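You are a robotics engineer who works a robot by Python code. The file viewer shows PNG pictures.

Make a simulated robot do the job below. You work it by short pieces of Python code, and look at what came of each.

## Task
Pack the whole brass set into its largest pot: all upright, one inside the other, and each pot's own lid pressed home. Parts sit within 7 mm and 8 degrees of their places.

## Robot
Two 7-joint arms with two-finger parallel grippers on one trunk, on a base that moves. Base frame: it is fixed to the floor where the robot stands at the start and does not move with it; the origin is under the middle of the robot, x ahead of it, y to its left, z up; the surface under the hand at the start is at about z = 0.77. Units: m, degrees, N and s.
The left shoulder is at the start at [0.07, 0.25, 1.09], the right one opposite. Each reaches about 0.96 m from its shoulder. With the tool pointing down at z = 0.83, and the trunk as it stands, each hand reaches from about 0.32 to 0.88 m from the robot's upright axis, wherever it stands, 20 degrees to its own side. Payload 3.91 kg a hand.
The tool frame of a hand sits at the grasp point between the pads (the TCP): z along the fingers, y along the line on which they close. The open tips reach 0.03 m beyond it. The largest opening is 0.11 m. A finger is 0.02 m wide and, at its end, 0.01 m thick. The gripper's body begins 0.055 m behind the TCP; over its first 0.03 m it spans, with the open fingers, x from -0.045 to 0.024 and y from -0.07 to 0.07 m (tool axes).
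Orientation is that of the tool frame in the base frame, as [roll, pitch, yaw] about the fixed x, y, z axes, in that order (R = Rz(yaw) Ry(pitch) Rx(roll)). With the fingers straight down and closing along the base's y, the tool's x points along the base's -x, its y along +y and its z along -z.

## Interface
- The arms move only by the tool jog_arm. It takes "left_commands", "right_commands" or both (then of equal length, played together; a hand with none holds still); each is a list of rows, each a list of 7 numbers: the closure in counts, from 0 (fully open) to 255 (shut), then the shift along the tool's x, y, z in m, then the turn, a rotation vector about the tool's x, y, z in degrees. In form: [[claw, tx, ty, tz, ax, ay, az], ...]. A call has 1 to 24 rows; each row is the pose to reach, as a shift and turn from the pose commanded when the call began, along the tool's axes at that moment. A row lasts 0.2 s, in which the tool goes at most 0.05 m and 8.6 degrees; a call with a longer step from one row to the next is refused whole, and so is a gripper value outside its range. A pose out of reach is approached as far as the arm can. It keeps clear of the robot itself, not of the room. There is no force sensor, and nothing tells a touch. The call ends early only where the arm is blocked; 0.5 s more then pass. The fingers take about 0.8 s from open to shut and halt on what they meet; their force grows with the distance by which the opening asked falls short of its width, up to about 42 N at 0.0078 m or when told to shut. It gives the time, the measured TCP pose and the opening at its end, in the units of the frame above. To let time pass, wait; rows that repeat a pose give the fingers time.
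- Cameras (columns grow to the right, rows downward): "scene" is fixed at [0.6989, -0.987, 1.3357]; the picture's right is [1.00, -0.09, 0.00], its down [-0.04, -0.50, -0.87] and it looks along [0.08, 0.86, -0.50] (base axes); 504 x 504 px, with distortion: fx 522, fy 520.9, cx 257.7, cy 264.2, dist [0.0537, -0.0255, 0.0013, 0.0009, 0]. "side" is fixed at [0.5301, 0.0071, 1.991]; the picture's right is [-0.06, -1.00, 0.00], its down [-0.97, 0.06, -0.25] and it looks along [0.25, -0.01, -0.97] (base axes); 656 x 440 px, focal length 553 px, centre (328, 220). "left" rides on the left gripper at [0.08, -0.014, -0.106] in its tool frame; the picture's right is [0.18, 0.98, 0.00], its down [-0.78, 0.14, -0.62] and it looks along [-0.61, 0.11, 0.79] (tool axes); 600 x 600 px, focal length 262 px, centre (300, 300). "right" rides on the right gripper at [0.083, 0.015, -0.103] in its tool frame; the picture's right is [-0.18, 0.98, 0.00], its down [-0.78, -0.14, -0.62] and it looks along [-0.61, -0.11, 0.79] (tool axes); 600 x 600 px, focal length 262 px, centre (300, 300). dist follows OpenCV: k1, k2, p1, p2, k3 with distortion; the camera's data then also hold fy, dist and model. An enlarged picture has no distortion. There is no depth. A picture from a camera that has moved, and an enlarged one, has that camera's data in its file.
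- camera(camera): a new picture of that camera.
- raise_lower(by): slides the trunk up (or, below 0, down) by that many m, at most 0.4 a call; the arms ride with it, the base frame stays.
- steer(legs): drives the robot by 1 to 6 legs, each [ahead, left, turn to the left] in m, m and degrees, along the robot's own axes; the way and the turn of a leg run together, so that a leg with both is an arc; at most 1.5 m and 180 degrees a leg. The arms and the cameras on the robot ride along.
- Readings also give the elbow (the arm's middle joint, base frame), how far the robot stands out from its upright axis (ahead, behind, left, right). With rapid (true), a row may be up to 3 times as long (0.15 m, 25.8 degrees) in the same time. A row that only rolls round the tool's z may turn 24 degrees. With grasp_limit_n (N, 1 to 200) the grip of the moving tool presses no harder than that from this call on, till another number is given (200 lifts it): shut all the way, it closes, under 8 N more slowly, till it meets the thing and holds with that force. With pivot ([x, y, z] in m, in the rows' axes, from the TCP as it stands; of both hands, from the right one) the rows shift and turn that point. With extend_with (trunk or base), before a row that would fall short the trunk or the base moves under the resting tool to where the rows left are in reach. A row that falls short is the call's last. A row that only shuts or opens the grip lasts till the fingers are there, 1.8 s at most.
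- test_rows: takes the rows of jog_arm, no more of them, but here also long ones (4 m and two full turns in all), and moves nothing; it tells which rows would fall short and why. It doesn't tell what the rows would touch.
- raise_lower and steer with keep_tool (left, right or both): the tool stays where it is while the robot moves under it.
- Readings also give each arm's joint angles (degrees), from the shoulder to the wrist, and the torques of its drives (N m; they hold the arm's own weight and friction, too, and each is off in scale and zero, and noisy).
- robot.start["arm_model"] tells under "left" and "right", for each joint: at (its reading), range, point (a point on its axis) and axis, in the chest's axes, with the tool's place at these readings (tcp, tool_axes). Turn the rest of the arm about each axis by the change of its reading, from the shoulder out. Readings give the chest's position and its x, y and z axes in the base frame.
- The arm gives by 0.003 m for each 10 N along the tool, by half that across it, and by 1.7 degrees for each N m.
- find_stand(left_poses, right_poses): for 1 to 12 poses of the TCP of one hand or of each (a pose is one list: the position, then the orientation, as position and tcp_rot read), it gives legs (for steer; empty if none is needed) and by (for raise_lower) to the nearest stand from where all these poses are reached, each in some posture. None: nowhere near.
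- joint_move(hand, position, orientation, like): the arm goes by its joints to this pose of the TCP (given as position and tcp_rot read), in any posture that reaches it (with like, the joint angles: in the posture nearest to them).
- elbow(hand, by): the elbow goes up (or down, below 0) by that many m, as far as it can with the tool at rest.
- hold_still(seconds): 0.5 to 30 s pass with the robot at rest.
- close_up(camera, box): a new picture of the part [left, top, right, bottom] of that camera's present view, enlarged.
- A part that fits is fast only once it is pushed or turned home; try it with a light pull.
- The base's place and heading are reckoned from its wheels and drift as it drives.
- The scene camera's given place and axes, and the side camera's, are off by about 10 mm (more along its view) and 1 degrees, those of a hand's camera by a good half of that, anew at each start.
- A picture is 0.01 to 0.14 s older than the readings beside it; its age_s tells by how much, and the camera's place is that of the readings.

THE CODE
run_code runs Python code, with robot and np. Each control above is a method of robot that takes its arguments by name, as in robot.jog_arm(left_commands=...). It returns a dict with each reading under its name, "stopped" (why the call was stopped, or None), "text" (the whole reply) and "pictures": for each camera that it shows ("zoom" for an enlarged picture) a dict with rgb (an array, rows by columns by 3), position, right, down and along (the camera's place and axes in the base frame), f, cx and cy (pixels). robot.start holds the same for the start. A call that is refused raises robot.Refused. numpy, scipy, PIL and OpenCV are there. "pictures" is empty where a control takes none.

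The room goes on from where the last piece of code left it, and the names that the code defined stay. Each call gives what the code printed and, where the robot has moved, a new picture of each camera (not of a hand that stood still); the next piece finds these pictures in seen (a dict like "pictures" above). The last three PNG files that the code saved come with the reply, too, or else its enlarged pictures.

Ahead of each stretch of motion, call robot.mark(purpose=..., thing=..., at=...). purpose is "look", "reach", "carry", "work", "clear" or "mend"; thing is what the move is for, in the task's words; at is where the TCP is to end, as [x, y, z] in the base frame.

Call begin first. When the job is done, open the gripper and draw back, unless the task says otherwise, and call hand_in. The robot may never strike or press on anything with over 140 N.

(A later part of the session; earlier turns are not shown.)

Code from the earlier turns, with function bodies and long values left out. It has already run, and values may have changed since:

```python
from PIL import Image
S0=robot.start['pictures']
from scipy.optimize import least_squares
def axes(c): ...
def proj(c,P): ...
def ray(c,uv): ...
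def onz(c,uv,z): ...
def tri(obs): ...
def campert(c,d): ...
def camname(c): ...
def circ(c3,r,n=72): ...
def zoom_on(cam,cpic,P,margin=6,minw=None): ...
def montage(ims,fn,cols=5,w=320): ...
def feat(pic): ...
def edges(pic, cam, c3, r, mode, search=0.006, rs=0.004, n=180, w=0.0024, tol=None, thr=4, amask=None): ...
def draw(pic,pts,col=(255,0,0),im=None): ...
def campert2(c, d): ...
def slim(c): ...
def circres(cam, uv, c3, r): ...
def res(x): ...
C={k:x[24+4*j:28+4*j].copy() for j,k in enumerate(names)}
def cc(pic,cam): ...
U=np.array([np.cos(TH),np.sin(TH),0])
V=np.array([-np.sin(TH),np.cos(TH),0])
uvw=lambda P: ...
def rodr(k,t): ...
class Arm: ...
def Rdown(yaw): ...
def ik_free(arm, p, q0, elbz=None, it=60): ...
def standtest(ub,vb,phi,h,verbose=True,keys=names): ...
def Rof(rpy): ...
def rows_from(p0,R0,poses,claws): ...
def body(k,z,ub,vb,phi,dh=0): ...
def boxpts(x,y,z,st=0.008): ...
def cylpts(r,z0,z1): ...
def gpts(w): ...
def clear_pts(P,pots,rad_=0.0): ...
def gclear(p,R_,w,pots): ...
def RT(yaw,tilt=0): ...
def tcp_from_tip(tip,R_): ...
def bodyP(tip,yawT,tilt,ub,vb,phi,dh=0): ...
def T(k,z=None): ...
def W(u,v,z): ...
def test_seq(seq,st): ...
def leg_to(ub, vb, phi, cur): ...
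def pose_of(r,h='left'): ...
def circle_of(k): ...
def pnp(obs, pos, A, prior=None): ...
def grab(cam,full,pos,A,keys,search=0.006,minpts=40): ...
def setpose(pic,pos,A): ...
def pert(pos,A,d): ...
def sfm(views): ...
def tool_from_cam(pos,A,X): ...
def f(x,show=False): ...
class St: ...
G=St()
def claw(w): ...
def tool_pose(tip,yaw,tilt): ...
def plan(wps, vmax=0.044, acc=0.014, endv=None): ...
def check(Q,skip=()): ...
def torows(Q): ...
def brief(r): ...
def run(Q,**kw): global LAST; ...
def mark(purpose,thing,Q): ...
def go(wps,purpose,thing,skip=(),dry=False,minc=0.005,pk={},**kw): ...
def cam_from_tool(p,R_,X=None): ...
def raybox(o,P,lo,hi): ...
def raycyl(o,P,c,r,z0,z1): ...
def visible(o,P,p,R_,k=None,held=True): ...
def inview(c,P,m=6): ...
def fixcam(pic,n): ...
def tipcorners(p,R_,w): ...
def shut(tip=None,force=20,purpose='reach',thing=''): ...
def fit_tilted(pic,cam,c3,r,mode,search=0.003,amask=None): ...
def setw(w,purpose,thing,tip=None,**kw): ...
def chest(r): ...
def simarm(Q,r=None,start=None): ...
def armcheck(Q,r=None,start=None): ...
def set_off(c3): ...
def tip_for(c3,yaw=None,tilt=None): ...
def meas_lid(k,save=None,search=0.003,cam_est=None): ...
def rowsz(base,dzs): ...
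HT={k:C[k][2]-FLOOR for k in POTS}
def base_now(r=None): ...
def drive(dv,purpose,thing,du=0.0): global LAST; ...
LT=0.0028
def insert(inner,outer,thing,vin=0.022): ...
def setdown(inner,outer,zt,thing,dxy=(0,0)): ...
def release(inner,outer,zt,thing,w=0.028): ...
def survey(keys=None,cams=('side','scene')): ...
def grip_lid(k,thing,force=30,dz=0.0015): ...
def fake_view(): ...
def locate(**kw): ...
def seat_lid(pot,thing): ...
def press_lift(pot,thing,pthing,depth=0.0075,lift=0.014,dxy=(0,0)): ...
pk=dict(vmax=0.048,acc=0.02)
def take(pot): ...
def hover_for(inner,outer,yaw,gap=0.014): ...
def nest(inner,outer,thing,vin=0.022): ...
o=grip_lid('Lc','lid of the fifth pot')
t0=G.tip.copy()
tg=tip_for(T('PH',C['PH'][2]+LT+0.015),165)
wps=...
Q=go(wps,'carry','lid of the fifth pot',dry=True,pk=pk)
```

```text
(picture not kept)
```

```python
def fix_lid(k,c3,cams=('scene','side'),search=0.004):
    obs=[]
    for n in cams:
        z=zoom_on(n,fixcam(S0[n],n),circ(c3,C[k][3]+0.006)); cz=fixcam(z,n)
        o=edges(z,cz,c3,C[k][3],'step',search=search,rs=0.0004)
        if o is not None and len(o[1])>30: obs.append((z,cz,o[1],n))
    if not obs: print('fixed cams: lid not seen'); return None
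    f=lambda x: np.r_[np.concatenate([circres(cz,uv,x,C[k][3])/0.4 for z,cz,uv,n in obs]),(x[2]-c3[2])/0.0003]
    s=least_squares(f,np.array(c3),x_scale=0.001,loss='cauchy')
    print('fixed cams lid',np.round(s.x,4),'minus expected mm',np.round((s.x-c3)*1000,1),[(n,len(uv)) for z,cz,uv,n in obs])
    G.fixims=[draw(z,uv) for z,cz,uv,n in obs]
    return s.x
survey(['PH'])
r=go(wps,'carry','lid of the fifth pot',pk=pk)
e=seat_lid('PH','lid of the fifth pot')
c=fix_lid('Lc',T('PH',C['PH'][2]+LT)+e)
if np.linalg.norm(e[:2])<0.0018 and e[2]<0.0025: o=press_lift('PH','lid of the fifth pot','fifth brass pot, closed')
```

```text
side/PH [-0. -0.] n=180; scene/PH [-0.  0.] n=141
23 rows; clearance ((np.float64(0.0193), 'PH', 23), (np.float64(0.0104), 'PH', 23))
t 90.5 stopped None pos [0.8383, -0.5352, 0.8963] [179.9, -0.2, 153.3] w 0.0158 
 q [82.7, 8.4, -89.4, 49.6, 84.7, -84.9, 47.8] elbow [ 0.739 -0.026  1.123] 
 tau [28.31, -1.01, 6.21, 0.37, 0.05, -0.08, -0.17]
locate {'PG': (64, 0.26), 'Lbig': (68, 0.17)} 
 tip [ 0.8393 -0.5371  0.8593] err mm [ 2.7 -2.6 -0.5] rot [ 0.03  0.03 -0.01] sig [0.14 0.24 0.27] world-read [ 1.  -1.9 -7. ]
lid Lc [ 0.8395 -0.5373  0.8577] tilt [-0.24 -0.08] 122 of 124 in tool mm [-0.32 -0.06  1.64]
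hover lid-pot mm [ 2.8 -2.6 14.4]
3 rows; clearance ((np.float64(0.0358), 'PG', 3), (np.float64(0.0185), 'PG', 3))
t 91.3 stopped None pos [0.8343, -0.5337, 0.882] [-180.0, -0.2, 153.3] w 0.0158 
 q [81.6, 8.9, -89.5, 50.7, 84.1, -84.0, 48.5] elbow [ 0.739 -0.024  1.119] 
 tau [29.29, 0.38, 6.82, 0.72, 0.02, -0.1, -0.08]
locate {'Lbig': (66, 0.16)} 
 tip [ 0.8356 -0.5346  0.8452] err mm [-0.9 -0.1 -0.3] rot [0.14 0.02 0.01] sig [0.98 0.72 0.77] world-read [ 1.3 -1.  -6.8]
lid Lc [ 0.8358 -0.5348  0.8436] tilt [-0.24 -0.23] 124 of 124 in tool mm [-0.24 -0.08  1.61]
seat lid-pot mm [-0.9 -0.1  0.3]
fixed cams lid [ 0.8359 -0.5345  0.8443] minus expected mm [0.1 0.2 0.7] [('scene', 128), ('side', 69)]
t 92.2 stopped None pos [0.8346, -0.5324, 0.882] [180.0, 0.0, 153.3] w 0.0158 
 q [81.4, 8.7, -89.4, 50.2, 83.9, -83.8, 48.2] elbow [ 0.739 -0.024  1.114] 
 tau [20.69, -1.85, 3.84, 0.51, 0.29, 0.08, -0.19]
locate {'Lbig': (65, 0.16)} 
 tip [ 0.8358 -0.5344  0.8441] err mm [-0.7  0.   6.1] rot [ 0.1  -0.01  0.  ] sig [0.94 0.68 0.75] world-read [ 1.2 -2.1 -7.9]
lid Lc [ 0.836  -0.5346  0.8425] tilt [-0.22 -0.37] 124 of 124 in tool mm [-0.23 -0.08  1.57]
pressed lid-pot mm [-0.8  0.1 -0.8] force ~20 N
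t 93.3 stopped None pos [0.833, -0.5321, 0.8962] [180.0, -0.1, 153.3] w 0.0158 
 q [82.4, 9.4, -88.7, 51.8, 84.0, -85.3, 49.0] elbow [ 0.741 -0.021  1.124] 
 tau [28.73, 0.03, 6.95, 0.5, 0.07, -0.22, -0.08]
locate {'PG': (65, 0.19), 'Lbig': (68, 0.31)} 
 tip [ 0.8344 -0.5339  0.8598] err mm [-2.1  0.5  0.4] rot [-0.05  0.13  0.03] sig [0.16 0.27 0.28] world-read [ 1.4 -1.8 -6.4]
lid Lc [ 0.8346 -0.5341  0.8582] tilt [-0.07 -0.15] 123 of 124 in tool mm [-0.28 -0.07  1.61]
at 93 s; pictures: scene, left, side, m0.png, m1.png
```

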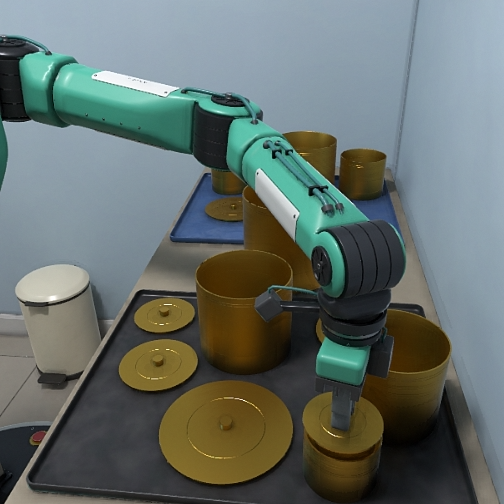

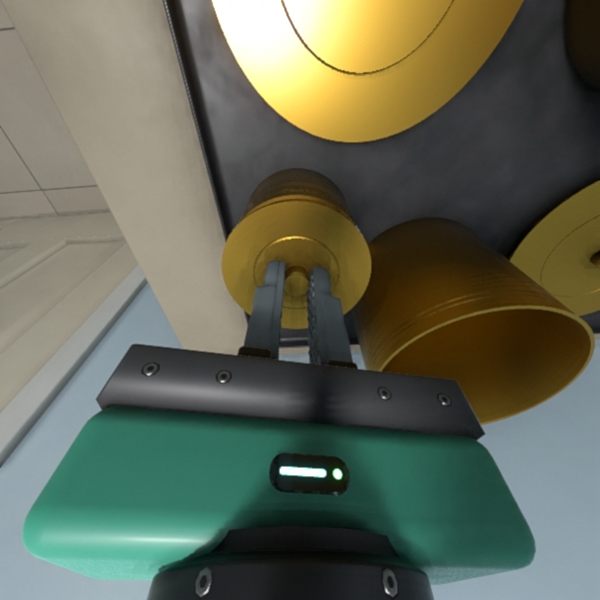

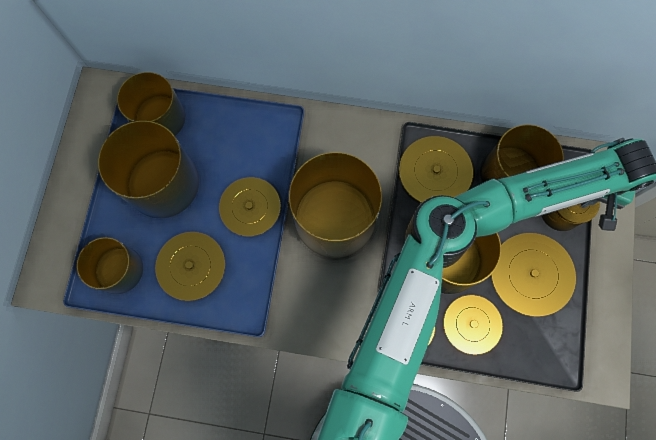

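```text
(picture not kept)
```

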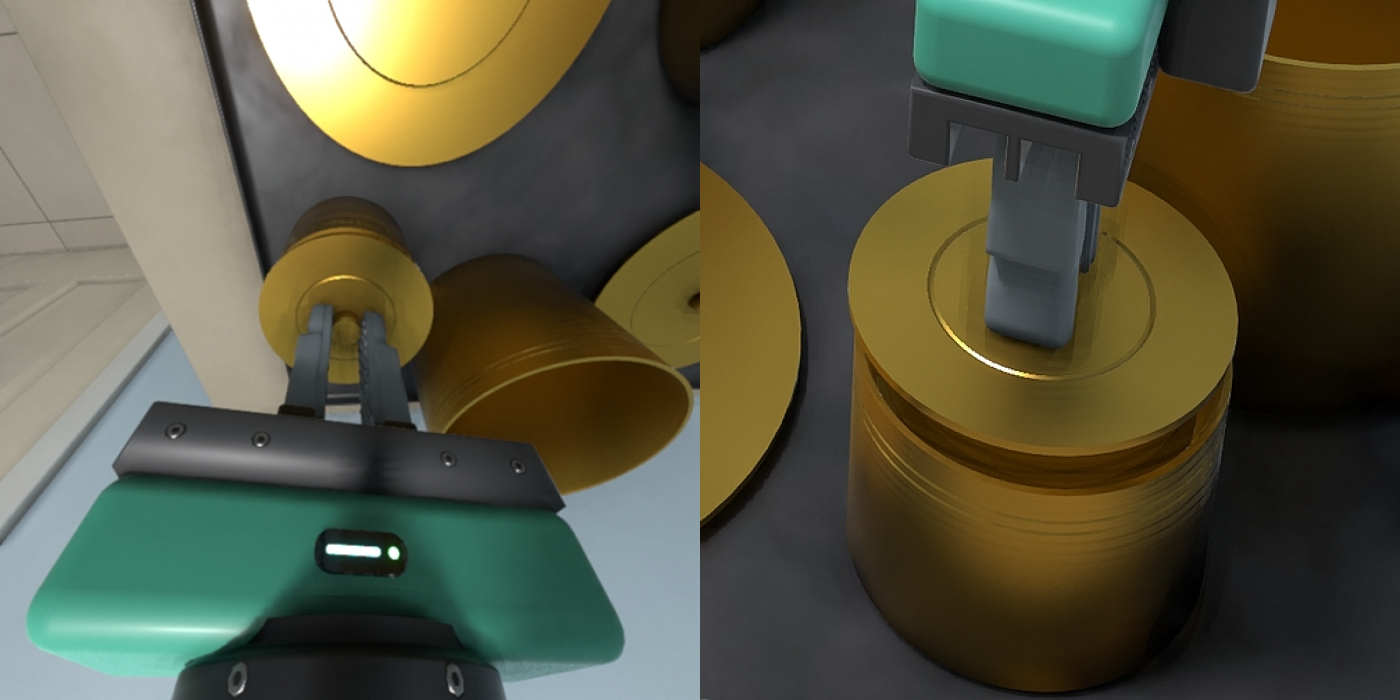

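```python
survey(['PH'],('scene',))
zt=C['PH'][2]+LT
r=go([dict(tip=tip_for(T('PH',zt+0.009)),r=0.002,v=0.008),dict(tip=tip_for(T('PH',zt+0.0005)),v=0.006)],'mend','lid of the fifth pot',skip=('PH',))
locate(update=False); o=meas_lid('Lc'); e=o[0]-T('PH',zt); print('seat',e*1000)
c=fix_lid('Lc',T('PH',zt)+e); print((c-T('PH',zt))*1000)
if np.linalg.norm(c[:2]-C['PH'][:2])<0.0018: o=press_lift('PH','lid of the fifth pot','fifth brass pot, closed',depth=0.0135)
```

```text
scene/PH [-0.6  0.4] n=54
3 rows; clearance ((np.float64(0.0358), 'PG', 3), (np.float64(0.0184), 'PG', 2))
t 94.4 stopped None pos [0.8355, -0.5327, 0.8828] [-180.0, -0.2, 153.2] w 0.0158 
 q [81.3, 8.8, -88.7, 50.2, 83.4, -84.3, 48.0] elbow [ 0.738 -0.023  1.118] 
 tau [28.49, 0.23, 6.58, -0.35, -0.28, -0.16, -0.04]
locate {'Lbig': (66, 0.19)} 
 tip [ 0.8374 -0.5341  0.8443] err mm [ 0.8  0.4 -1.1] rot [ 0.63 -0.17  0.46] sig [1.51 0.75 1.03] world-read [ 1.8 -1.8 -8.5]
lid Lc [ 0.8376 -0.5343  0.8427] tilt [-0.29 -0.79] 124 of 124 in tool mm [-0.25 -0.05  1.57]
seat [ 0.83852194  0.39703098 -0.59461072]
fixed cams lid [ 0.8373 -0.5345  0.8443] minus expected mm [-0.3 -0.2  1.6] [('scene', 127), ('side', 71)]
[0.50894783 0.20931437 1.01456112]
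t 95.1 stopped None pos [0.8352, -0.5327, 0.8812] [-179.9, 0.0, 153.3] w 0.0159 
 q [80.9, 8.3, -88.6, 49.2, 83.0, -84.0, 47.6] elbow [ 0.738 -0.025  1.112] 
 tau [14.21, 0.96, 1.35, -0.33, -0.43, 0.47, -0.07]
locate {'Lbig': (64, 0.17)} 
 tip [ 0.8369 -0.5351  0.8424] err mm [ 0.3 -0.6 10.5] rot [0.17 0.   0.02] sig [1.09 0.74 0.82] world-read [ 1.7 -2.5 -8.8]
lid Lc [ 0.8369 -0.5352  0.8419] tilt [-0.09 -0.46] 124 of 124 in tool mm [-0.11 -0.07  0.48]
pressed lid-pot mm [ 0.2 -0.6 -1.4] force ~35 N
t 96.4 stopped None pos [0.8371, -0.5351, 0.8966] [180.0, -0.2, 153.3] w 0.0158 
 q [82.3, 9.0, -88.8, 50.7, 84.1, -85.0, 48.3] elbow [ 0.738 -0.023  1.123] 
 tau [31.65, -0.74, 7.49, 0.25, 0.11, -0.22, -0.14]
locate {'PG': (66, 0.21), 'Lbig': (68, 0.27)} 
 tip [ 0.838  -0.5348  0.8595] err mm [ 1.5 -0.3  0.1] rot [0.   0.17 0.07] sig [0.15 0.25 0.28] world-read [ 1.   0.3 -7.1]
lid Lc [ 0.8381 -0.5349  0.859 ] tilt [ 0.02 -0.23] 124 of 124 in tool mm [-0.14 -0.05  0.53]
at 96 s; pictures: scene, left, side, m0.png, m1.png
```

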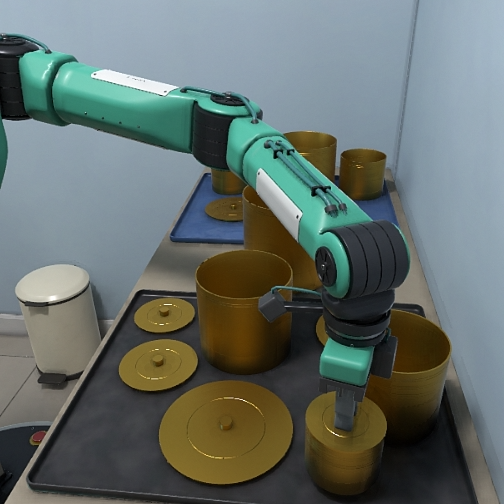

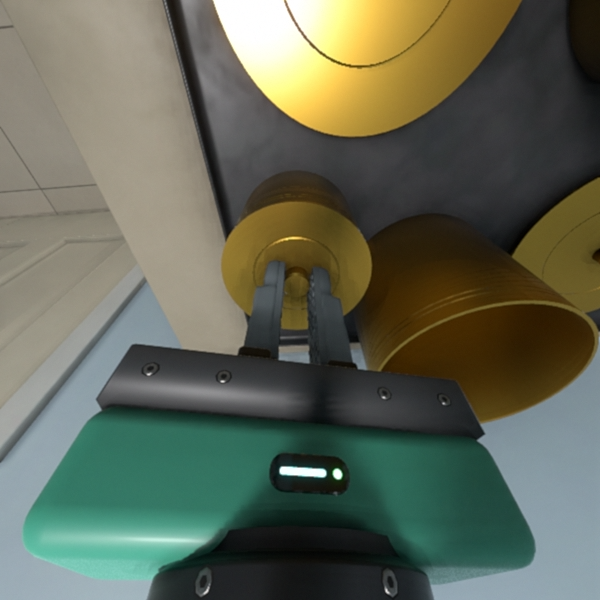

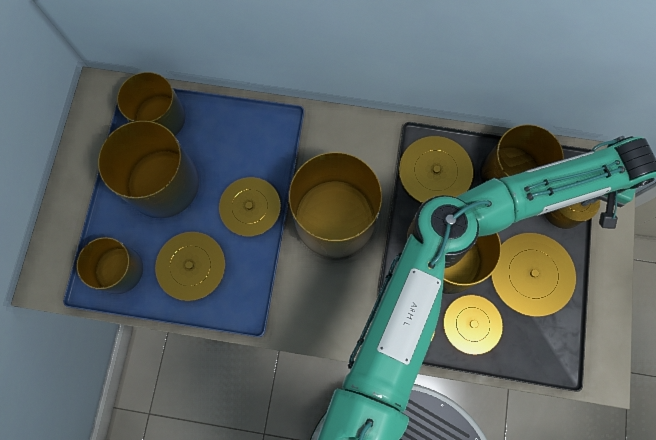

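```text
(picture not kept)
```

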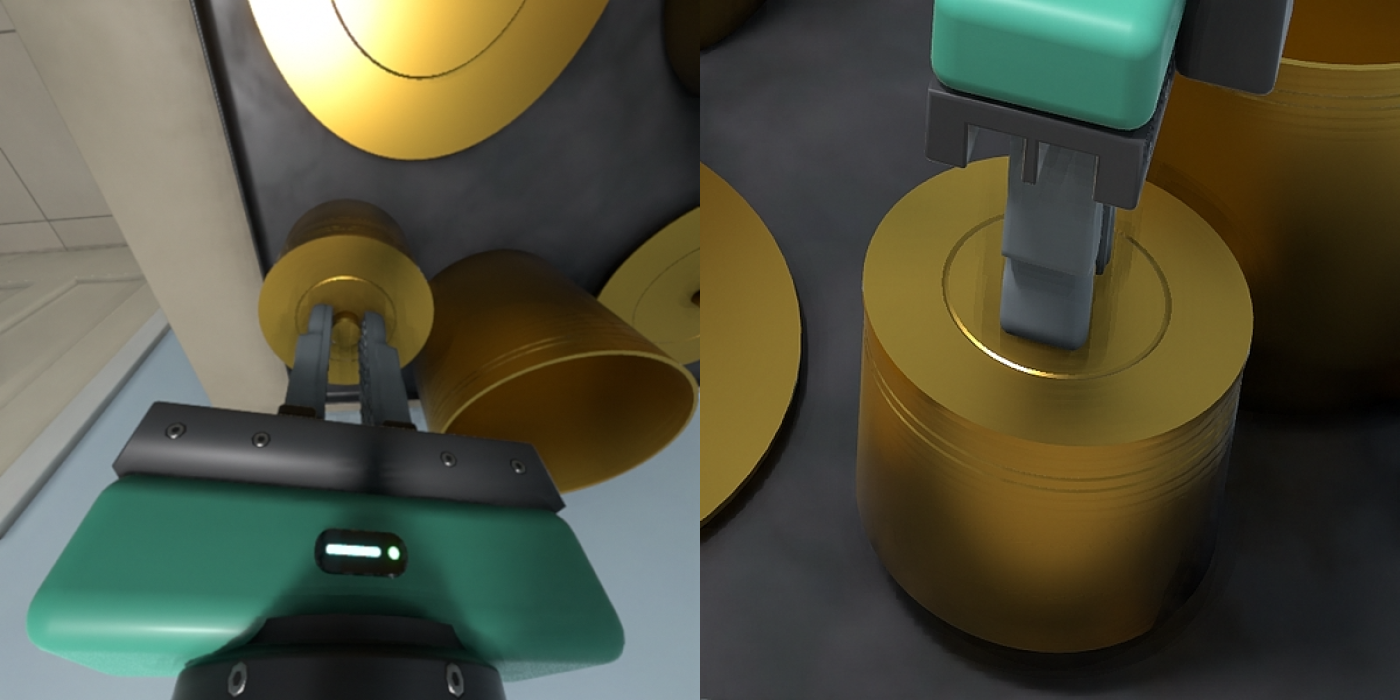

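```python
take('PH'); G.off=np.array([0.002,0.0,-0.007])
t0=G.tip.copy(); DV=0.21; tg=hover_for('PH','PC',200,gap=0.022)-DV*V
wps=[dict(tip=t0+[0,0,0.15]-0.01*U,r=0.08,v=0.04),dict(tip=W(0.82,-0.08,1.045),yaw=175,r=0.1),dict(tip=W(0.72,0.24,1.055),yaw=190,r=0.1),dict(tip=tg+[0,0,0.06],yaw=200,r=0.04),dict(tip=tg,v=0.03)]
Q=go(wps,'carry','fifth brass pot, closed',dry=True,pk=pk); armcheck(Q)
def slidecheck(tg,yaw,dv):
    Qs=np.array([np.r_[tg+s*V,yaw,G.tilt,0] for s in np.linspace(0,dv,9)]); sv=G.tip.copy(),G.yaw; G.tip=tg; G.yaw=yaw; print('drive',check(Qs)); G.tip,G.yaw=sv
slidecheck(tg,200,DV)
print(robot.test_rows(left_commands=torows(Q[-24:]))['text'])
```

```text
24 rows; clearance ((np.float64(0.0365), 'PG', 0), (np.float64(0.0168), 'PG', 3))
arm clearance (0.141, 'back', 0, 3) end q [ 96. 128. -91. 118.  89. -95.  32.] elbow [0.275 0.469 1.145] limit margins [ 74.  19.  56.  20.  64.   9. 100.]
drive ((np.float64(0.0983), 'PC', 6), (np.float64(0.0205), 'PC', 5))
every row is in reach
at 96 s; pictures: scene, side
```

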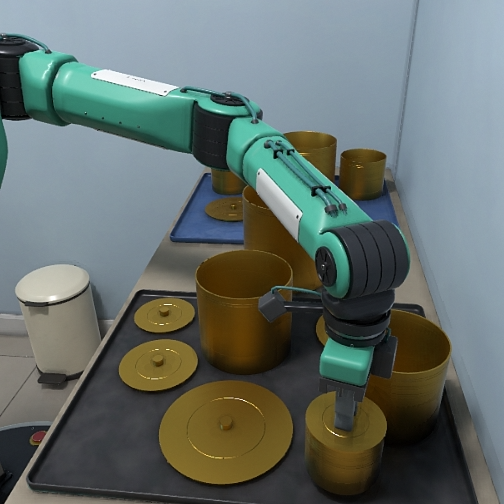

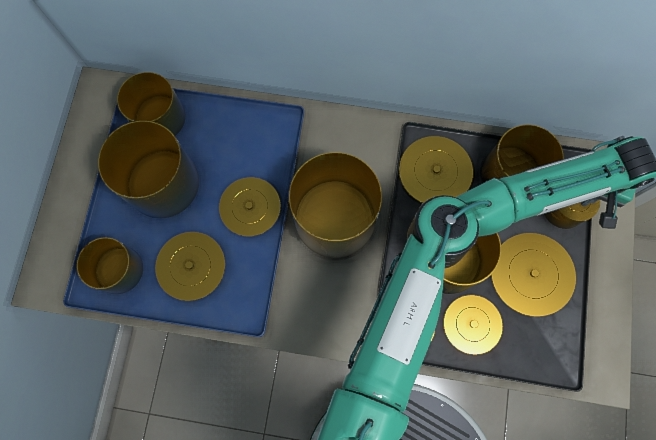

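```python
tg=hover_for('PH','PC',228,gap=0.022)-DV*V
wps=[dict(tip=t0+[0,0,0.15]-0.008*U-0.006*V,r=0.08,v=0.04),dict(tip=W(0.82,-0.08,1.045),yaw=182,r=0.1),dict(tip=W(0.72,0.24,1.055),yaw=212,r=0.1),dict(tip=tg+[0,0,0.06],yaw=228,r=0.04),dict(tip=tg,v=0.03)]
pk2=dict(vmax=0.0495,acc=0.022)
Q=go(wps,'carry','fifth brass pot, closed',dry=True,pk=pk2); assert len(Q)<=25
def plan24(wps,**pk_):
    Q=plan_(wps,**pk_)
    if 24<len(Q)<=28:
        s=np.r_[G.tip,G.yaw,G.tilt,G.w]; A_=np.r_[[s],Q]; ts=np.linspace(0,len(Q),25)[1:]
        Q=np.array([np.interp(ts,np.arange(len(A_)),A_[:,j]) for j in range(6)]).T
    return Q
print(len(Q))
if len(Q)<=24:
    r=go(wps,'carry','fifth brass pot, closed',pk=pk2,grasp_limit_n=200)
    assert not r['stopped']
    r=drive(DV,'carry','fifth brass pot, closed',du=-0.002)
    locate(search=0.009,show=True); o=meas_lid('Lc'); set_off(o[0]); print('lid-pot mm',(o[0]-C['PC'][:3])*1000)
```

```text
25 rows; clearance ((np.float64(0.0365), 'PG', 0), (np.float64(0.0186), 'PG', 0))
25
at 96 s; pictures: none, as the robot has not moved
```

```python
wps=[dict(tip=t0+[0,0,0.15]-0.008*U-0.006*V,r=0.08,v=0.045),dict(tip=W(0.82,-0.08,1.045),yaw=182,r=0.1),dict(tip=W(0.72,0.24,1.055),yaw=212,r=0.1),dict(tip=tg+[0,0,0.055]-0.01*V,yaw=226,r=0.05),dict(tip=tg,yaw=228)]
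Q=go(wps,'carry','fifth brass pot, closed',dry=True,pk=pk2); assert len(Q)<=24
r=go(wps,'carry','fifth brass pot, closed',pk=pk2,grasp_limit_n=200)
assert not r['stopped']
r=drive(DV,'carry','fifth brass pot, closed',du=-0.002)
locate(search=0.009,show=True); o=meas_lid('Lc'); set_off(o[0]); print('lid-pot mm',(o[0]-C['PC'][:3])*1000)
```

```text
24 rows; clearance ((np.float64(0.0365), 'PG', 0), (np.float64(0.0186), 'PG', 0))
24 rows; clearance ((np.float64(0.0365), 'PG', 0), (np.float64(0.0186), 'PG', 0))
t 102.3 stopped None pos [0.7058, 0.2679, 0.9969] [179.9, -0.2, -144.0] w 0.0157 
 q [88.4, 126.9, -88.3, 117.8, 91.1, -90.0, 60.0] elbow [0.265 0.469 1.19 ] 
 tau [-5.37, 0.13, 9.59, -0.57, 0.0, -0.15, -0.1]
t 104.5 stopped None pos [0.7445, 0.4687, 0.9962] [179.7, -0.2, -144.0] w 0.0157 
 q [88.3, 126.7, -88.3, 117.8, 91.0, -90.0, 60.2] elbow [0.26  0.671 1.188] 
 tau [-5.42, 0.66, 9.86, -0.01, -0.12, -0.2, -0.06]
[  0.171  -0.171 -33.   ] [ 2.104e-01  2.590e-02 -3.300e+01] 
base uv [0.202 0.07 ] phi -21.194008601787914
locate {'Lb': (117, 0.15), 'Le': (60, 0.19)} 
 tip [0.7511 0.4714 0.9597] err mm [-1.9  6.1  2.3] rot [ 0.17  0.3  -0.07] sig [0.47 0.39 0.56] world-read [ 6.7  2.7 -6.5]
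lid Lc [0.7513 0.4715 0.9591] tilt [ 0.3  -0.28] 113 of 124 in tool mm [-0.22 -0.1   0.59]
lid-pot mm [ -6.95803807  -2.24134086 100.04519398]
at 105 s; pictures: scene, right, left, side, m1.png
```

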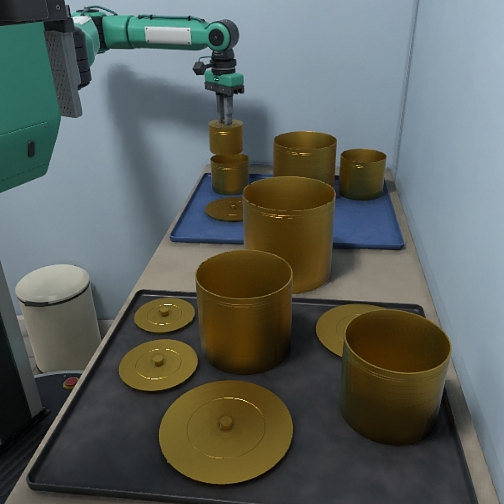

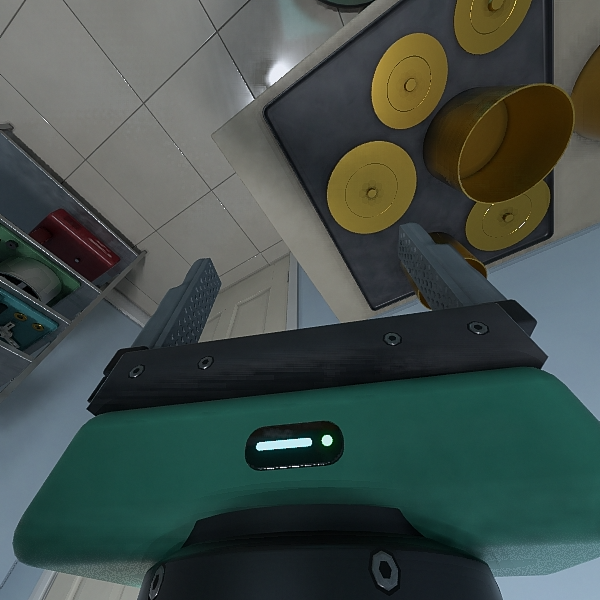

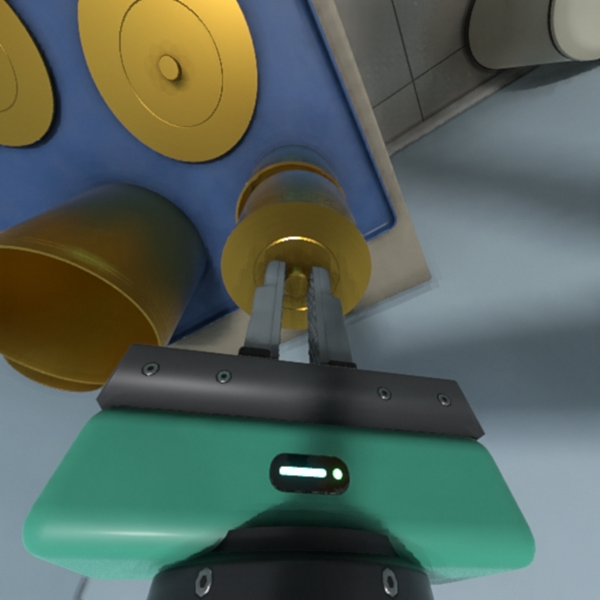

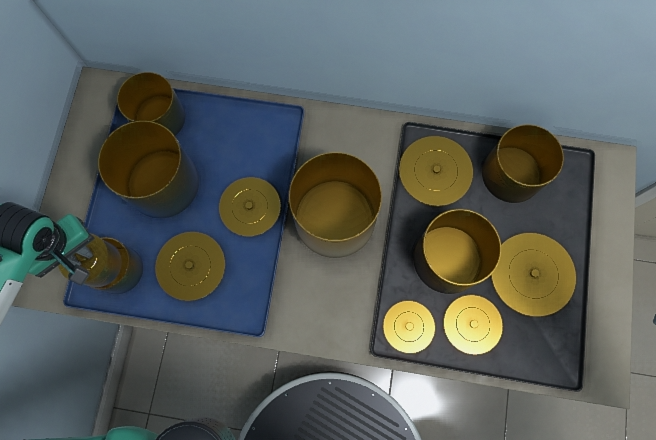

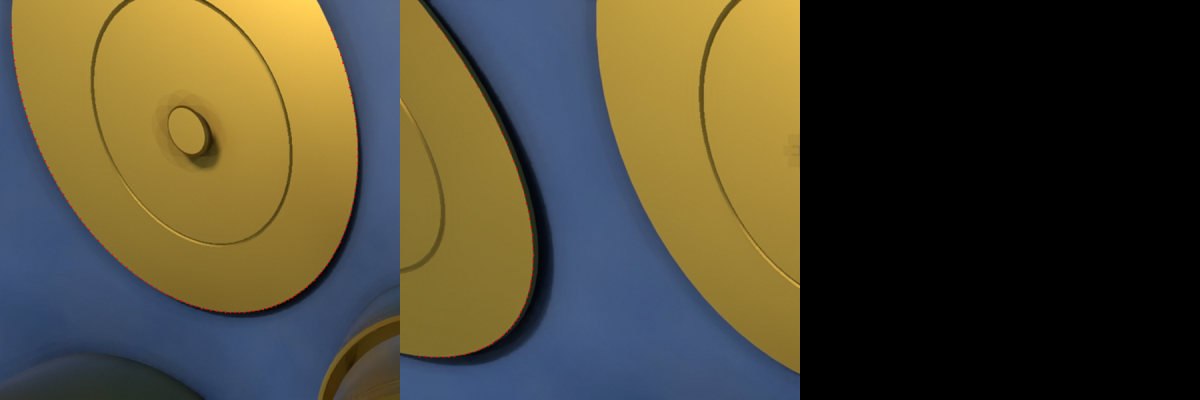

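```python
G.off=np.array([0.006,0.002,-0.0068])
c=fix_lid('Lc',o[0]); survey(['PC'])
assert c is None or np.linalg.norm(c[:2]-o[0][:2])<0.002
nest('PH','PC','fifth brass pot, closed')
survey(['Lr1'],('side',))
t0=G.tip.copy()
wps=[dict(tip=t0+[0,0,0.09],r=0.05,v=0.035),dict(tip=W(0.69,0.45,0.96),yaw=210,w=0.034,r=0.07),dict(tip=W(0.725,0.26,0.975),yaw=190,r=0.1),dict(tip=W(0.665,0.05,0.95),yaw=170,r=0.07),dict(tip=T('Lr1',0.88),yaw=160,r=0.04),dict(tip=T('Lr1',0.803),v=0.03)]
Q=go(wps,'reach','lid of the sixth pot',skip=('PC',),dry=True,pk=pk); armcheck(Q)
```

```text
fixed cams lid [0.7512 0.4715 0.96  ] minus expected mm [-0.1 -0.   0.9] [('scene', 57), ('side', 78)]
side/PC [-0.1 -0.2] n=106; scene/PC [ 0.  -0.3] n=38
8 rows; clearance ((np.float64(0.0638), 'PA', 8), (np.float64(0.0874), 'PA', 8))
t 107.3 stopped None pos [0.7503, 0.4742, 0.8884] [179.7, -0.2, -144.0] w 0.0157 
 q [87.0, 123.9, -104.1, 114.6, 84.4, -74.5, 60.4] elbow [0.28  0.679 1.181] 
 tau [-4.46, 2.0, 9.6, 0.3, 0.06, -0.07, -0.15]
locate {'PC': (124, 0.39), 'Lb': (82, 0.21)} 
 tip [0.7568 0.4762 0.8512] err mm [-1.3  2.6 -0.9] rot [ 0.17  0.23 -0.1 ] sig [0.23 0.16 0.07] world-read [ 6.6  2.  -7.2]
lid Lc [0.7571 0.4763 0.8507] tilt [ 0.43 -0.35] 79 of 124 in tool mm [-0.26 -0.17  0.42]
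lid-pot mm [-1.17741072  2.53287439  4.23942188]
t 108.1 stopped None pos [0.7529, 0.4714, 0.8845] [179.8, 0.0, -144.0] w 0.0157 
 q [86.9, 123.4, -104.8, 114.6, 84.1, -73.7, 61.0] elbow [0.282 0.677 1.182] 
 tau [-4.12, 1.71, 8.12, 0.55, 0.08, -0.2, -0.17]
locate {'PC': (122, 0.45), 'Lb': (80, 0.19)} 
 tip [0.7582 0.4734 0.8472] err mm [ 0.2 -0.3  1.1] rot [ 0.19 -0.01 -0.1 ] sig [0.2  0.15 0.08] world-read [ 5.3  1.9 -7.3]
lid Lc [0.7585 0.4737 0.8469] tilt [0.36 0.32] 86 of 124 in tool mm [-0.5   0.03  0.32]
lid-pot mm [ 0.2710121  -0.00452903  0.39671936]
t 108.6 stopped None pos [0.7531, 0.4713, 0.8843] [179.9, -0.1, -144.0] w 0.0277 
 q [87.0, 123.3, -104.8, 114.4, 84.2, -73.6, 60.9] elbow [0.282 0.677 1.182] 
 tau [-5.32, 0.66, 7.83, 0.2, 0.01, -0.13, -0.15]
locate {'PC': (110, 0.51), 'Lb': (80, 0.17)} 
 tip [0.7583 0.4733 0.8471] err mm [ 0.4 -0.4  0.9] rot [ 0.11 -0.04 -0.07] sig [0.2  0.14 0.08] world-read [ 5.2  2.  -7.2]
lid Lc [0.7582 0.4739 0.8467] tilt [0.04 0.05] 77 of 122 in tool mm [-0.26  0.55  0.42]
final offset mm [-0.07088381  0.18579096  0.14879475]
side/Lr1 [ 0.  -0.1] n=180
24 rows; clearance ((np.float64(0.0319), 'P11', 13), (9,))
arm clearance (0.068, 'P11', 23, 3) end q [ 75.  27. -98. 117.  72. -83.  93.] elbow [0.744 0.312 1.072] limit margins [82. 22. 44. 13. 71. 22. 77.]
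at 109 s; pictures: scene, left, side, m1.png, m0.png
```

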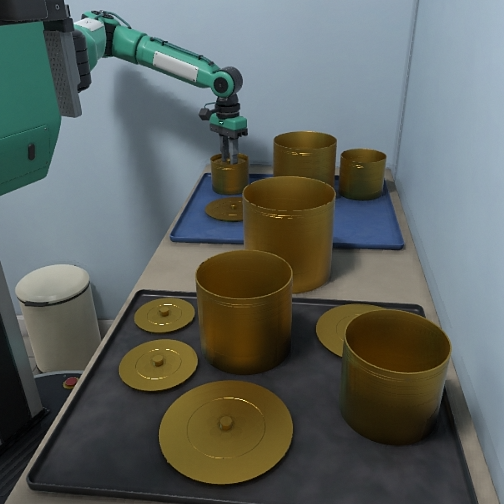

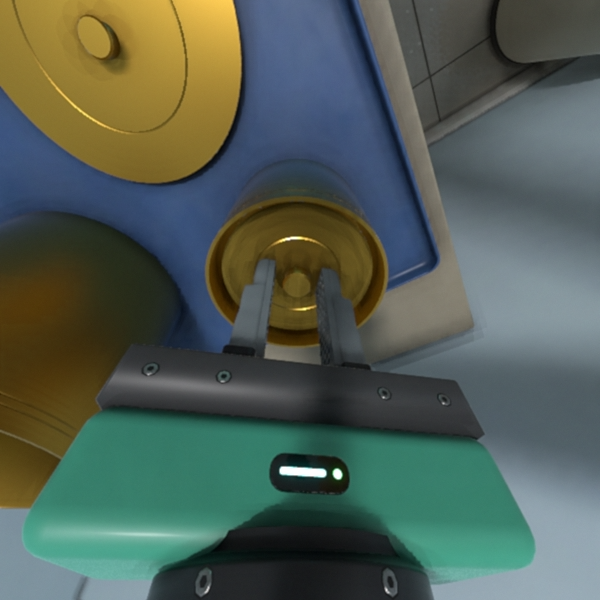

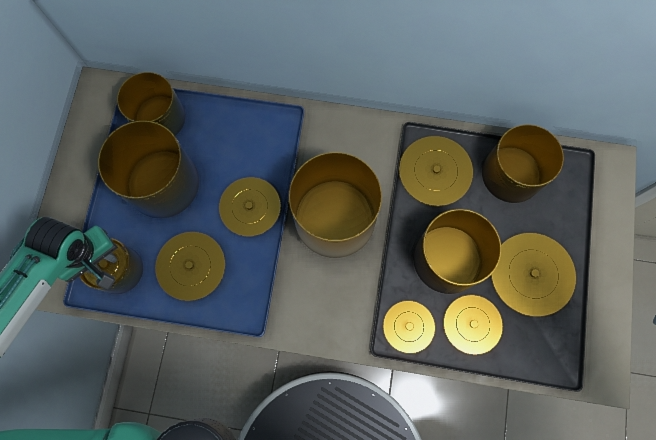

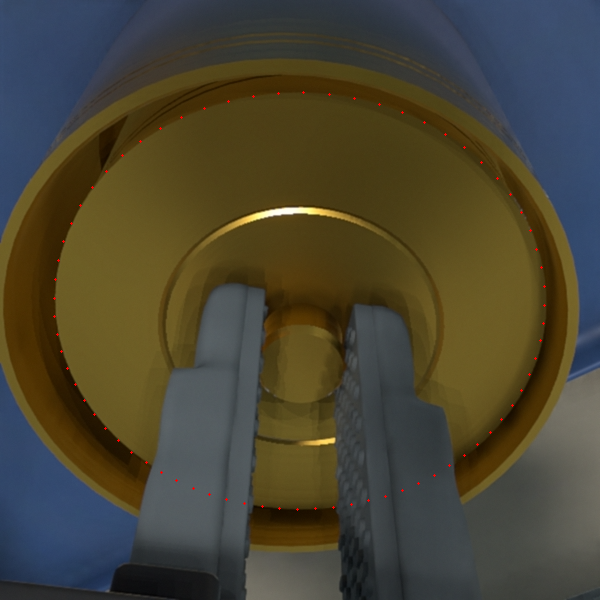

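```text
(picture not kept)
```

```python
r=go(wps,'reach','lid of the sixth pot',skip=('PC',),pk=pk)
o=grip_lid('Lr1','lid of the sixth pot',force=200,dz=0.0012)
t0=G.tip.copy(); tg=tip_for(T('PC',C['PC'][2]+LT+0.015),228)
wps=[dict(tip=t0+[0,0,0.12]-0.005*U,r=0.06,v=0.04),dict(tip=W(0.655,0.06,0.975),yaw=170,r=0.06),dict(tip=W(0.725,0.26,0.985),yaw=192,r=0.1),dict(tip=W(0.68,0.50,0.965),yaw=215,r=0.07),dict(tip=tg+[0,0,0.06],yaw=228,r=0.04),dict(tip=tg,v=0.03)]
Q=go(wps,'carry','lid of the sixth pot',dry=True,pk=pk); armcheck(Q); survey(['PC'])
```

```text
24 rows; clearance ((np.float64(0.0319), 'P11', 13), (9,))
t 114.5 stopped None pos [0.5941, -0.1667, 0.8379] [179.8, -0.6, 148.2] w 0.0341 
 q [74.8, 26.7, -97.7, 116.7, 71.5, -83.6, 93.3] elbow [0.738 0.306 1.078] 
 tau [19.51, 0.96, 7.58, 2.19, 0.01, -0.04, -0.1]
locate {'Lr1': (129, 0.19), 'Lr2': (91, 0.2)} 
 tip [ 0.597  -0.1655  0.8013] err mm [ 0.5 -2.1 -1.7] rot [0.43 0.31 0.08] sig [0.1  0.28 0.07] world-read [ 3.1  1.  -6.7]
3 rows; clearance ((np.float64(0.0487), 'PF', 0), (9,))
t 115.6 stopped None pos [0.5944, -0.1637, 0.8145] [179.8, -0.6, 148.2] w 0.0341 
 q [72.6, 26.9, -99.1, 115.6, 68.7, -82.0, 92.7] elbow [0.733 0.309 1.064] 
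 tau [19.17, 0.36, 7.39, 2.75, 0.0, -0.24, -0.03]
locate {'Lr1': (124, 0.2), 'Lr2': (89, 0.2)} 
 tip [ 0.5977 -0.162   0.7763] err mm [1.1 1.4 0.7] rot [0.41 0.29 0.12] sig [0.08 0.22 0.06] world-read [ 3.4  1.5 -8.2]
grip err [1.11666322 1.43388966 0.67826042]
t 116.2 stopped None pos [0.5932, -0.1647, 0.8119] [179.8, -0.6, 148.2] w 0.0156 
 q [72.5, 26.6, -99.1, 115.3, 68.7, -82.0, 92.8] elbow [0.736 0.308 1.065] 
 tau [19.06, -0.03, 7.49, 2.66, 0.08, -0.2, -0.09]
locate {'Lr2': (88, 0.16)} 
 tip [ 0.5964 -0.1637  0.7752] err mm [-0.2 -0.3 -0.5] rot [0.46 0.44 0.07] sig [1.   0.81 0.98] world-read [ 3.4  0.8 -6.7]
lid Lr1 [ 0.5963 -0.1638  0.7742] tilt [ 0.12 -0.06] 129 of 129 in tool mm [ 0.04 -0.13  1.01]
25 rows; clearance ((np.float64(0.0188), 'PC', 25), (np.float64(0.0099), 'PC', 25))
arm clearance (0.056, 'P11', 0, 3) end q [ 87. 125. -99. 116.  86. -79.  60.] elbow [0.282 0.681 1.172] limit margins [81. 21. 48. 13. 70. 19. 76.]
side/PC [-0.  0.] n=180; scene/PC [0.9 0.2] n=23
at 116 s; pictures: scene, left, side, m0.png
```

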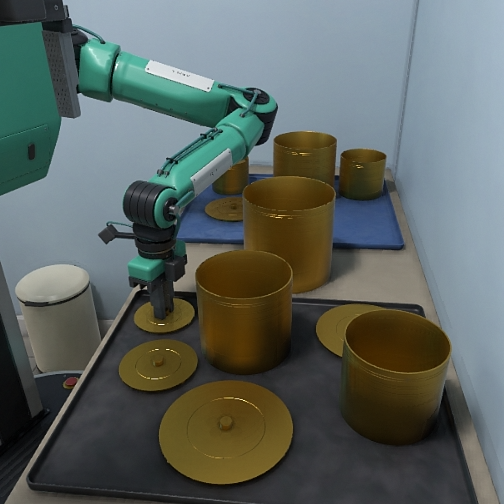

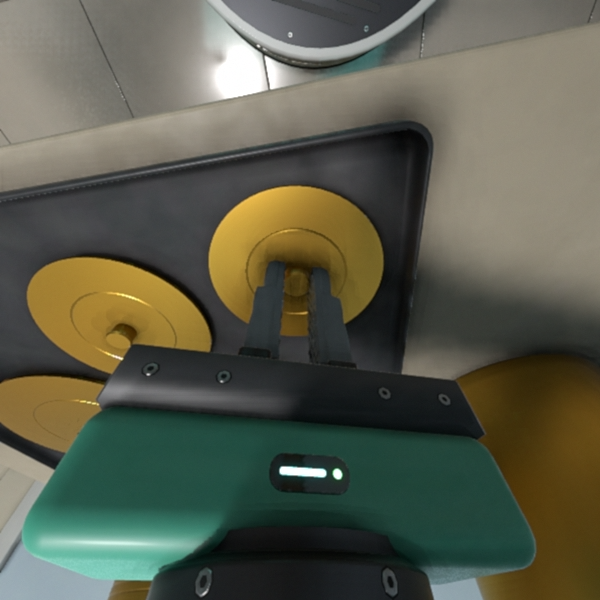

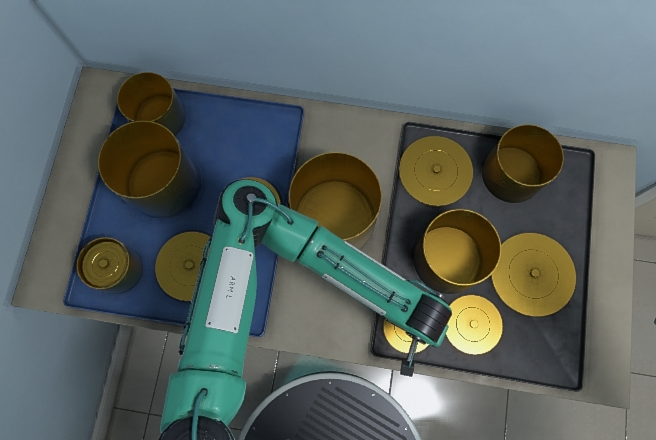

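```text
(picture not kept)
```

```python
r=go(wps,'carry','lid of the sixth pot',pk=pk2)
e=seat_lid('PC','lid of the sixth pot')
c=fix_lid('Lr1',T('PC',C['PC'][2]+LT)+e)
e2=c-T('PC',C['PC'][2]+LT); print(e2*1000)
if np.linalg.norm(e2[:2])<0.0018 and e2[2]<0.0025: o=press_lift('PC','lid of the sixth pot','sixth brass pot, closed',depth=0.0135)
```

```text
24 rows; clearance ((np.float64(0.0188), 'PC', 24), (np.float64(0.0099), 'PC', 24))
t 122.1 stopped None pos [0.7522, 0.472, 0.9174] [179.5, -0.2, -143.8] w 0.0156 
 q [86.4, 124.7, -99.2, 115.7, 86.5, -78.5, 60.4] elbow [0.276 0.677 1.183] 
 tau [-5.29, 1.85, 8.29, 0.51, 0.02, -0.1, -0.05]
locate {'Lb': (95, 0.15)} 
 tip [0.7567 0.4744 0.8787] err mm [-1.5  0.5  0.8] rot [ 0.02  0.04 -0.01] sig [0.72 0.86 0.82] world-read [ 4.6  2.4 -8.7]
lid Lr1 [0.757  0.4744 0.8773] tilt [-0.52 -0.11] 126 of 129 in tool mm [-0.2  -0.09  1.36]
hover lid-pot mm [-1.3  0.7 15.5]
3 rows; clearance ((np.float64(0.0659), 'PA', 3), (np.float64(0.079), 'PA', 3))
t 123.8 stopped None pos [0.7525, 0.4724, 0.9002] [179.5, -0.3, -143.8] w 0.0156 
 q [86.4, 124.0, -101.3, 115.0, 85.8, -76.5, 60.7] elbow [0.278 0.676 1.184] 
 tau [-5.01, 1.48, 9.1, 0.57, 0.06, -0.13, -0.14]
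locate {'Lb': (87, 0.14)} 
 tip [0.7586 0.474  0.8638] err mm [0.6 0.3 0.1] rot [ 0.03 -0.02  0.  ] sig [0.64 0.88 0.77] world-read [ 6.1  1.6 -6.4]
lid Lr1 [0.7588 0.474  0.8625] tilt [-0.44 -0.03] 129 of 129 in tool mm [-0.16 -0.11  1.32]
seat lid-pot mm [0.6 0.3 0.7]
fixed cams lid [0.7591 0.4739 0.8645] minus expected mm [ 0.2 -0.1  2. ] [('scene', 78), ('side', 105)]
[0.78137524 0.20666876 2.63582532]
at 124 s; pictures: scene, left, side, 441_zoom.png, 442_zoom.png, 443_zoom.png
```

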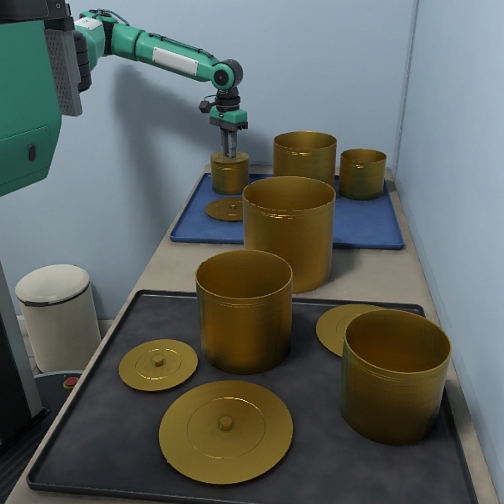

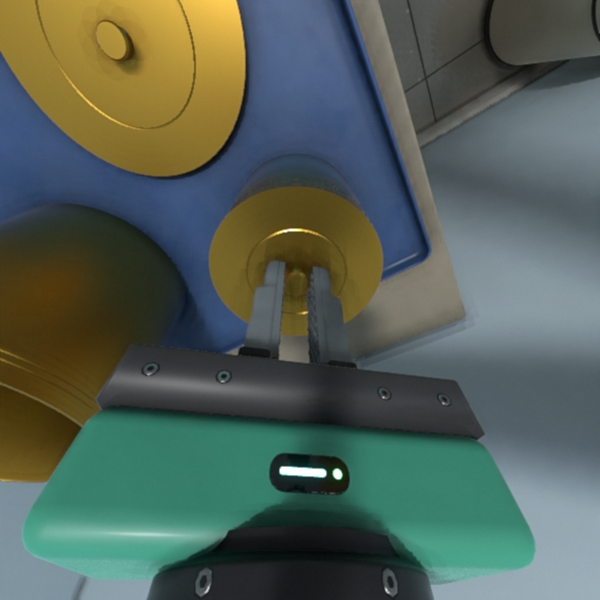

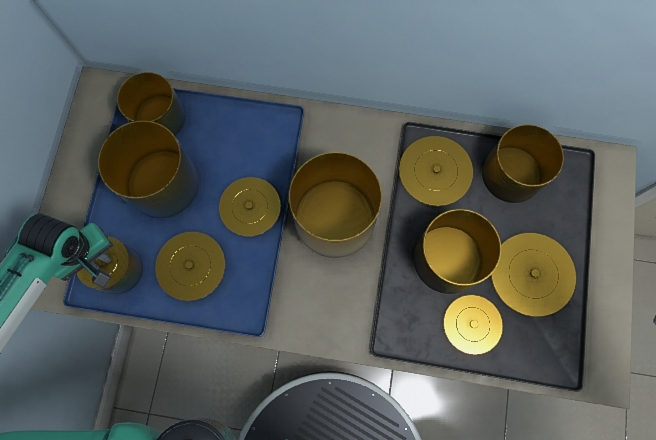

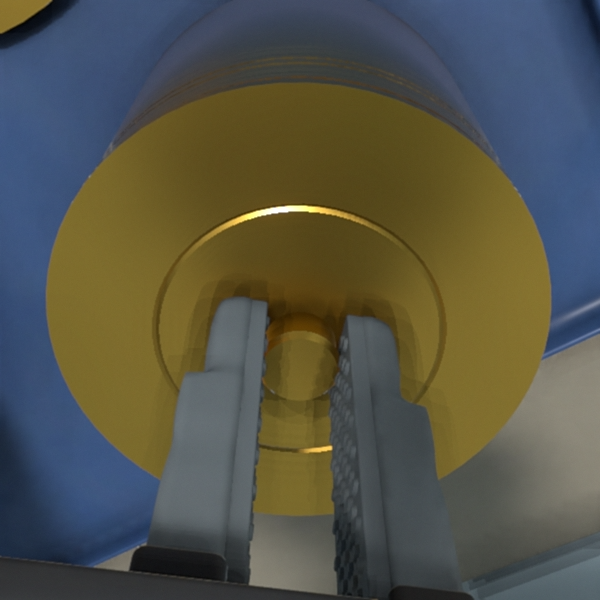

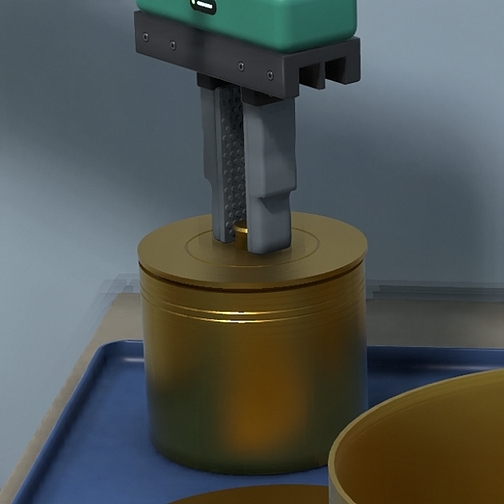

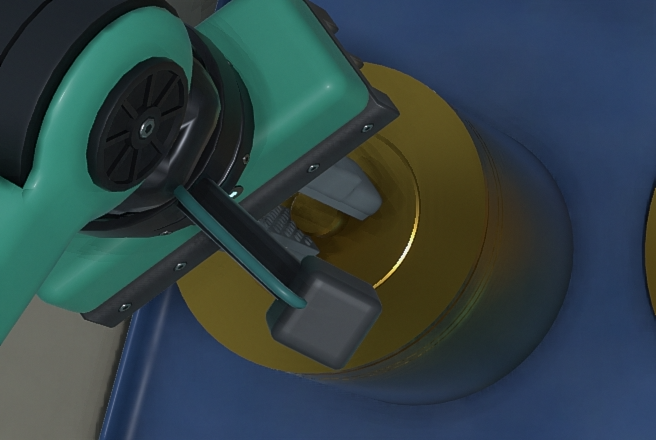

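```python
G.tip=G.tip+[0.0006,0.0002,0.0021]
o=press_lift('PC','lid of the sixth pot','sixth brass pot, closed',depth=0.0135+0.0021,lift=0.012,dxy=(-0.0005,-0.0002))
c=fix_lid('Lr1',o[0])
```

```text
t 124.6 stopped None pos [0.7536, 0.4716, 0.8993] [179.6, 0.3, -143.7] w 0.0156 
 q [86.1, 123.7, -101.8, 114.9, 85.3, -75.5, 61.0] elbow [0.282 0.681 1.181] 
 tau [-9.07, -2.47, -1.54, 2.17, 1.3, 0.28, -0.12]
locate {'Lb': (82, 0.15)} 
 tip [0.7585 0.4737 0.8614] err mm [ 0.3 -0.  11.1] rot [ 0.28 -0.31  0.  ] sig [0.68 1.56 0.86] world-read [ 4.7  1.9 -7.9]
lid Lr1 [0.7587 0.4737 0.8608] tilt [-0.21 -0.02] 129 of 129 in tool mm [-0.21 -0.1   0.57]
pressed lid-pot mm [ 0.4 -0.  -1.1] force ~37 N
t 125.9 stopped None pos [0.7525, 0.4717, 0.9114] [179.7, -0.3, -143.7] w 0.0156 
 q [85.6, 124.5, -98.8, 115.8, 86.8, -78.1, 60.7] elbow [0.277 0.677 1.187] 
 tau [-4.21, 2.72, 11.04, 0.25, 0.08, -0.2, -0.13]
locate {'Lb': (95, 0.12)} 
 tip [0.757  0.474  0.8753] err mm [-1.1  0.3 -2.5] rot [ 0.03  0.04 -0.  ] sig [0.71 0.85 0.78] world-read [ 4.5  2.3 -6.1]
lid Lr1 [0.7573 0.474  0.8748] tilt [-0.02  0.17] 129 of 129 in tool mm [-0.21 -0.12  0.56]
fixed cams lid [0.7577 0.4743 0.8757] minus expected mm [0.4 0.2 0.9] [('scene', 57), ('side', 106)]
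at 126 s; pictures: scene, left, side, m1.png
```

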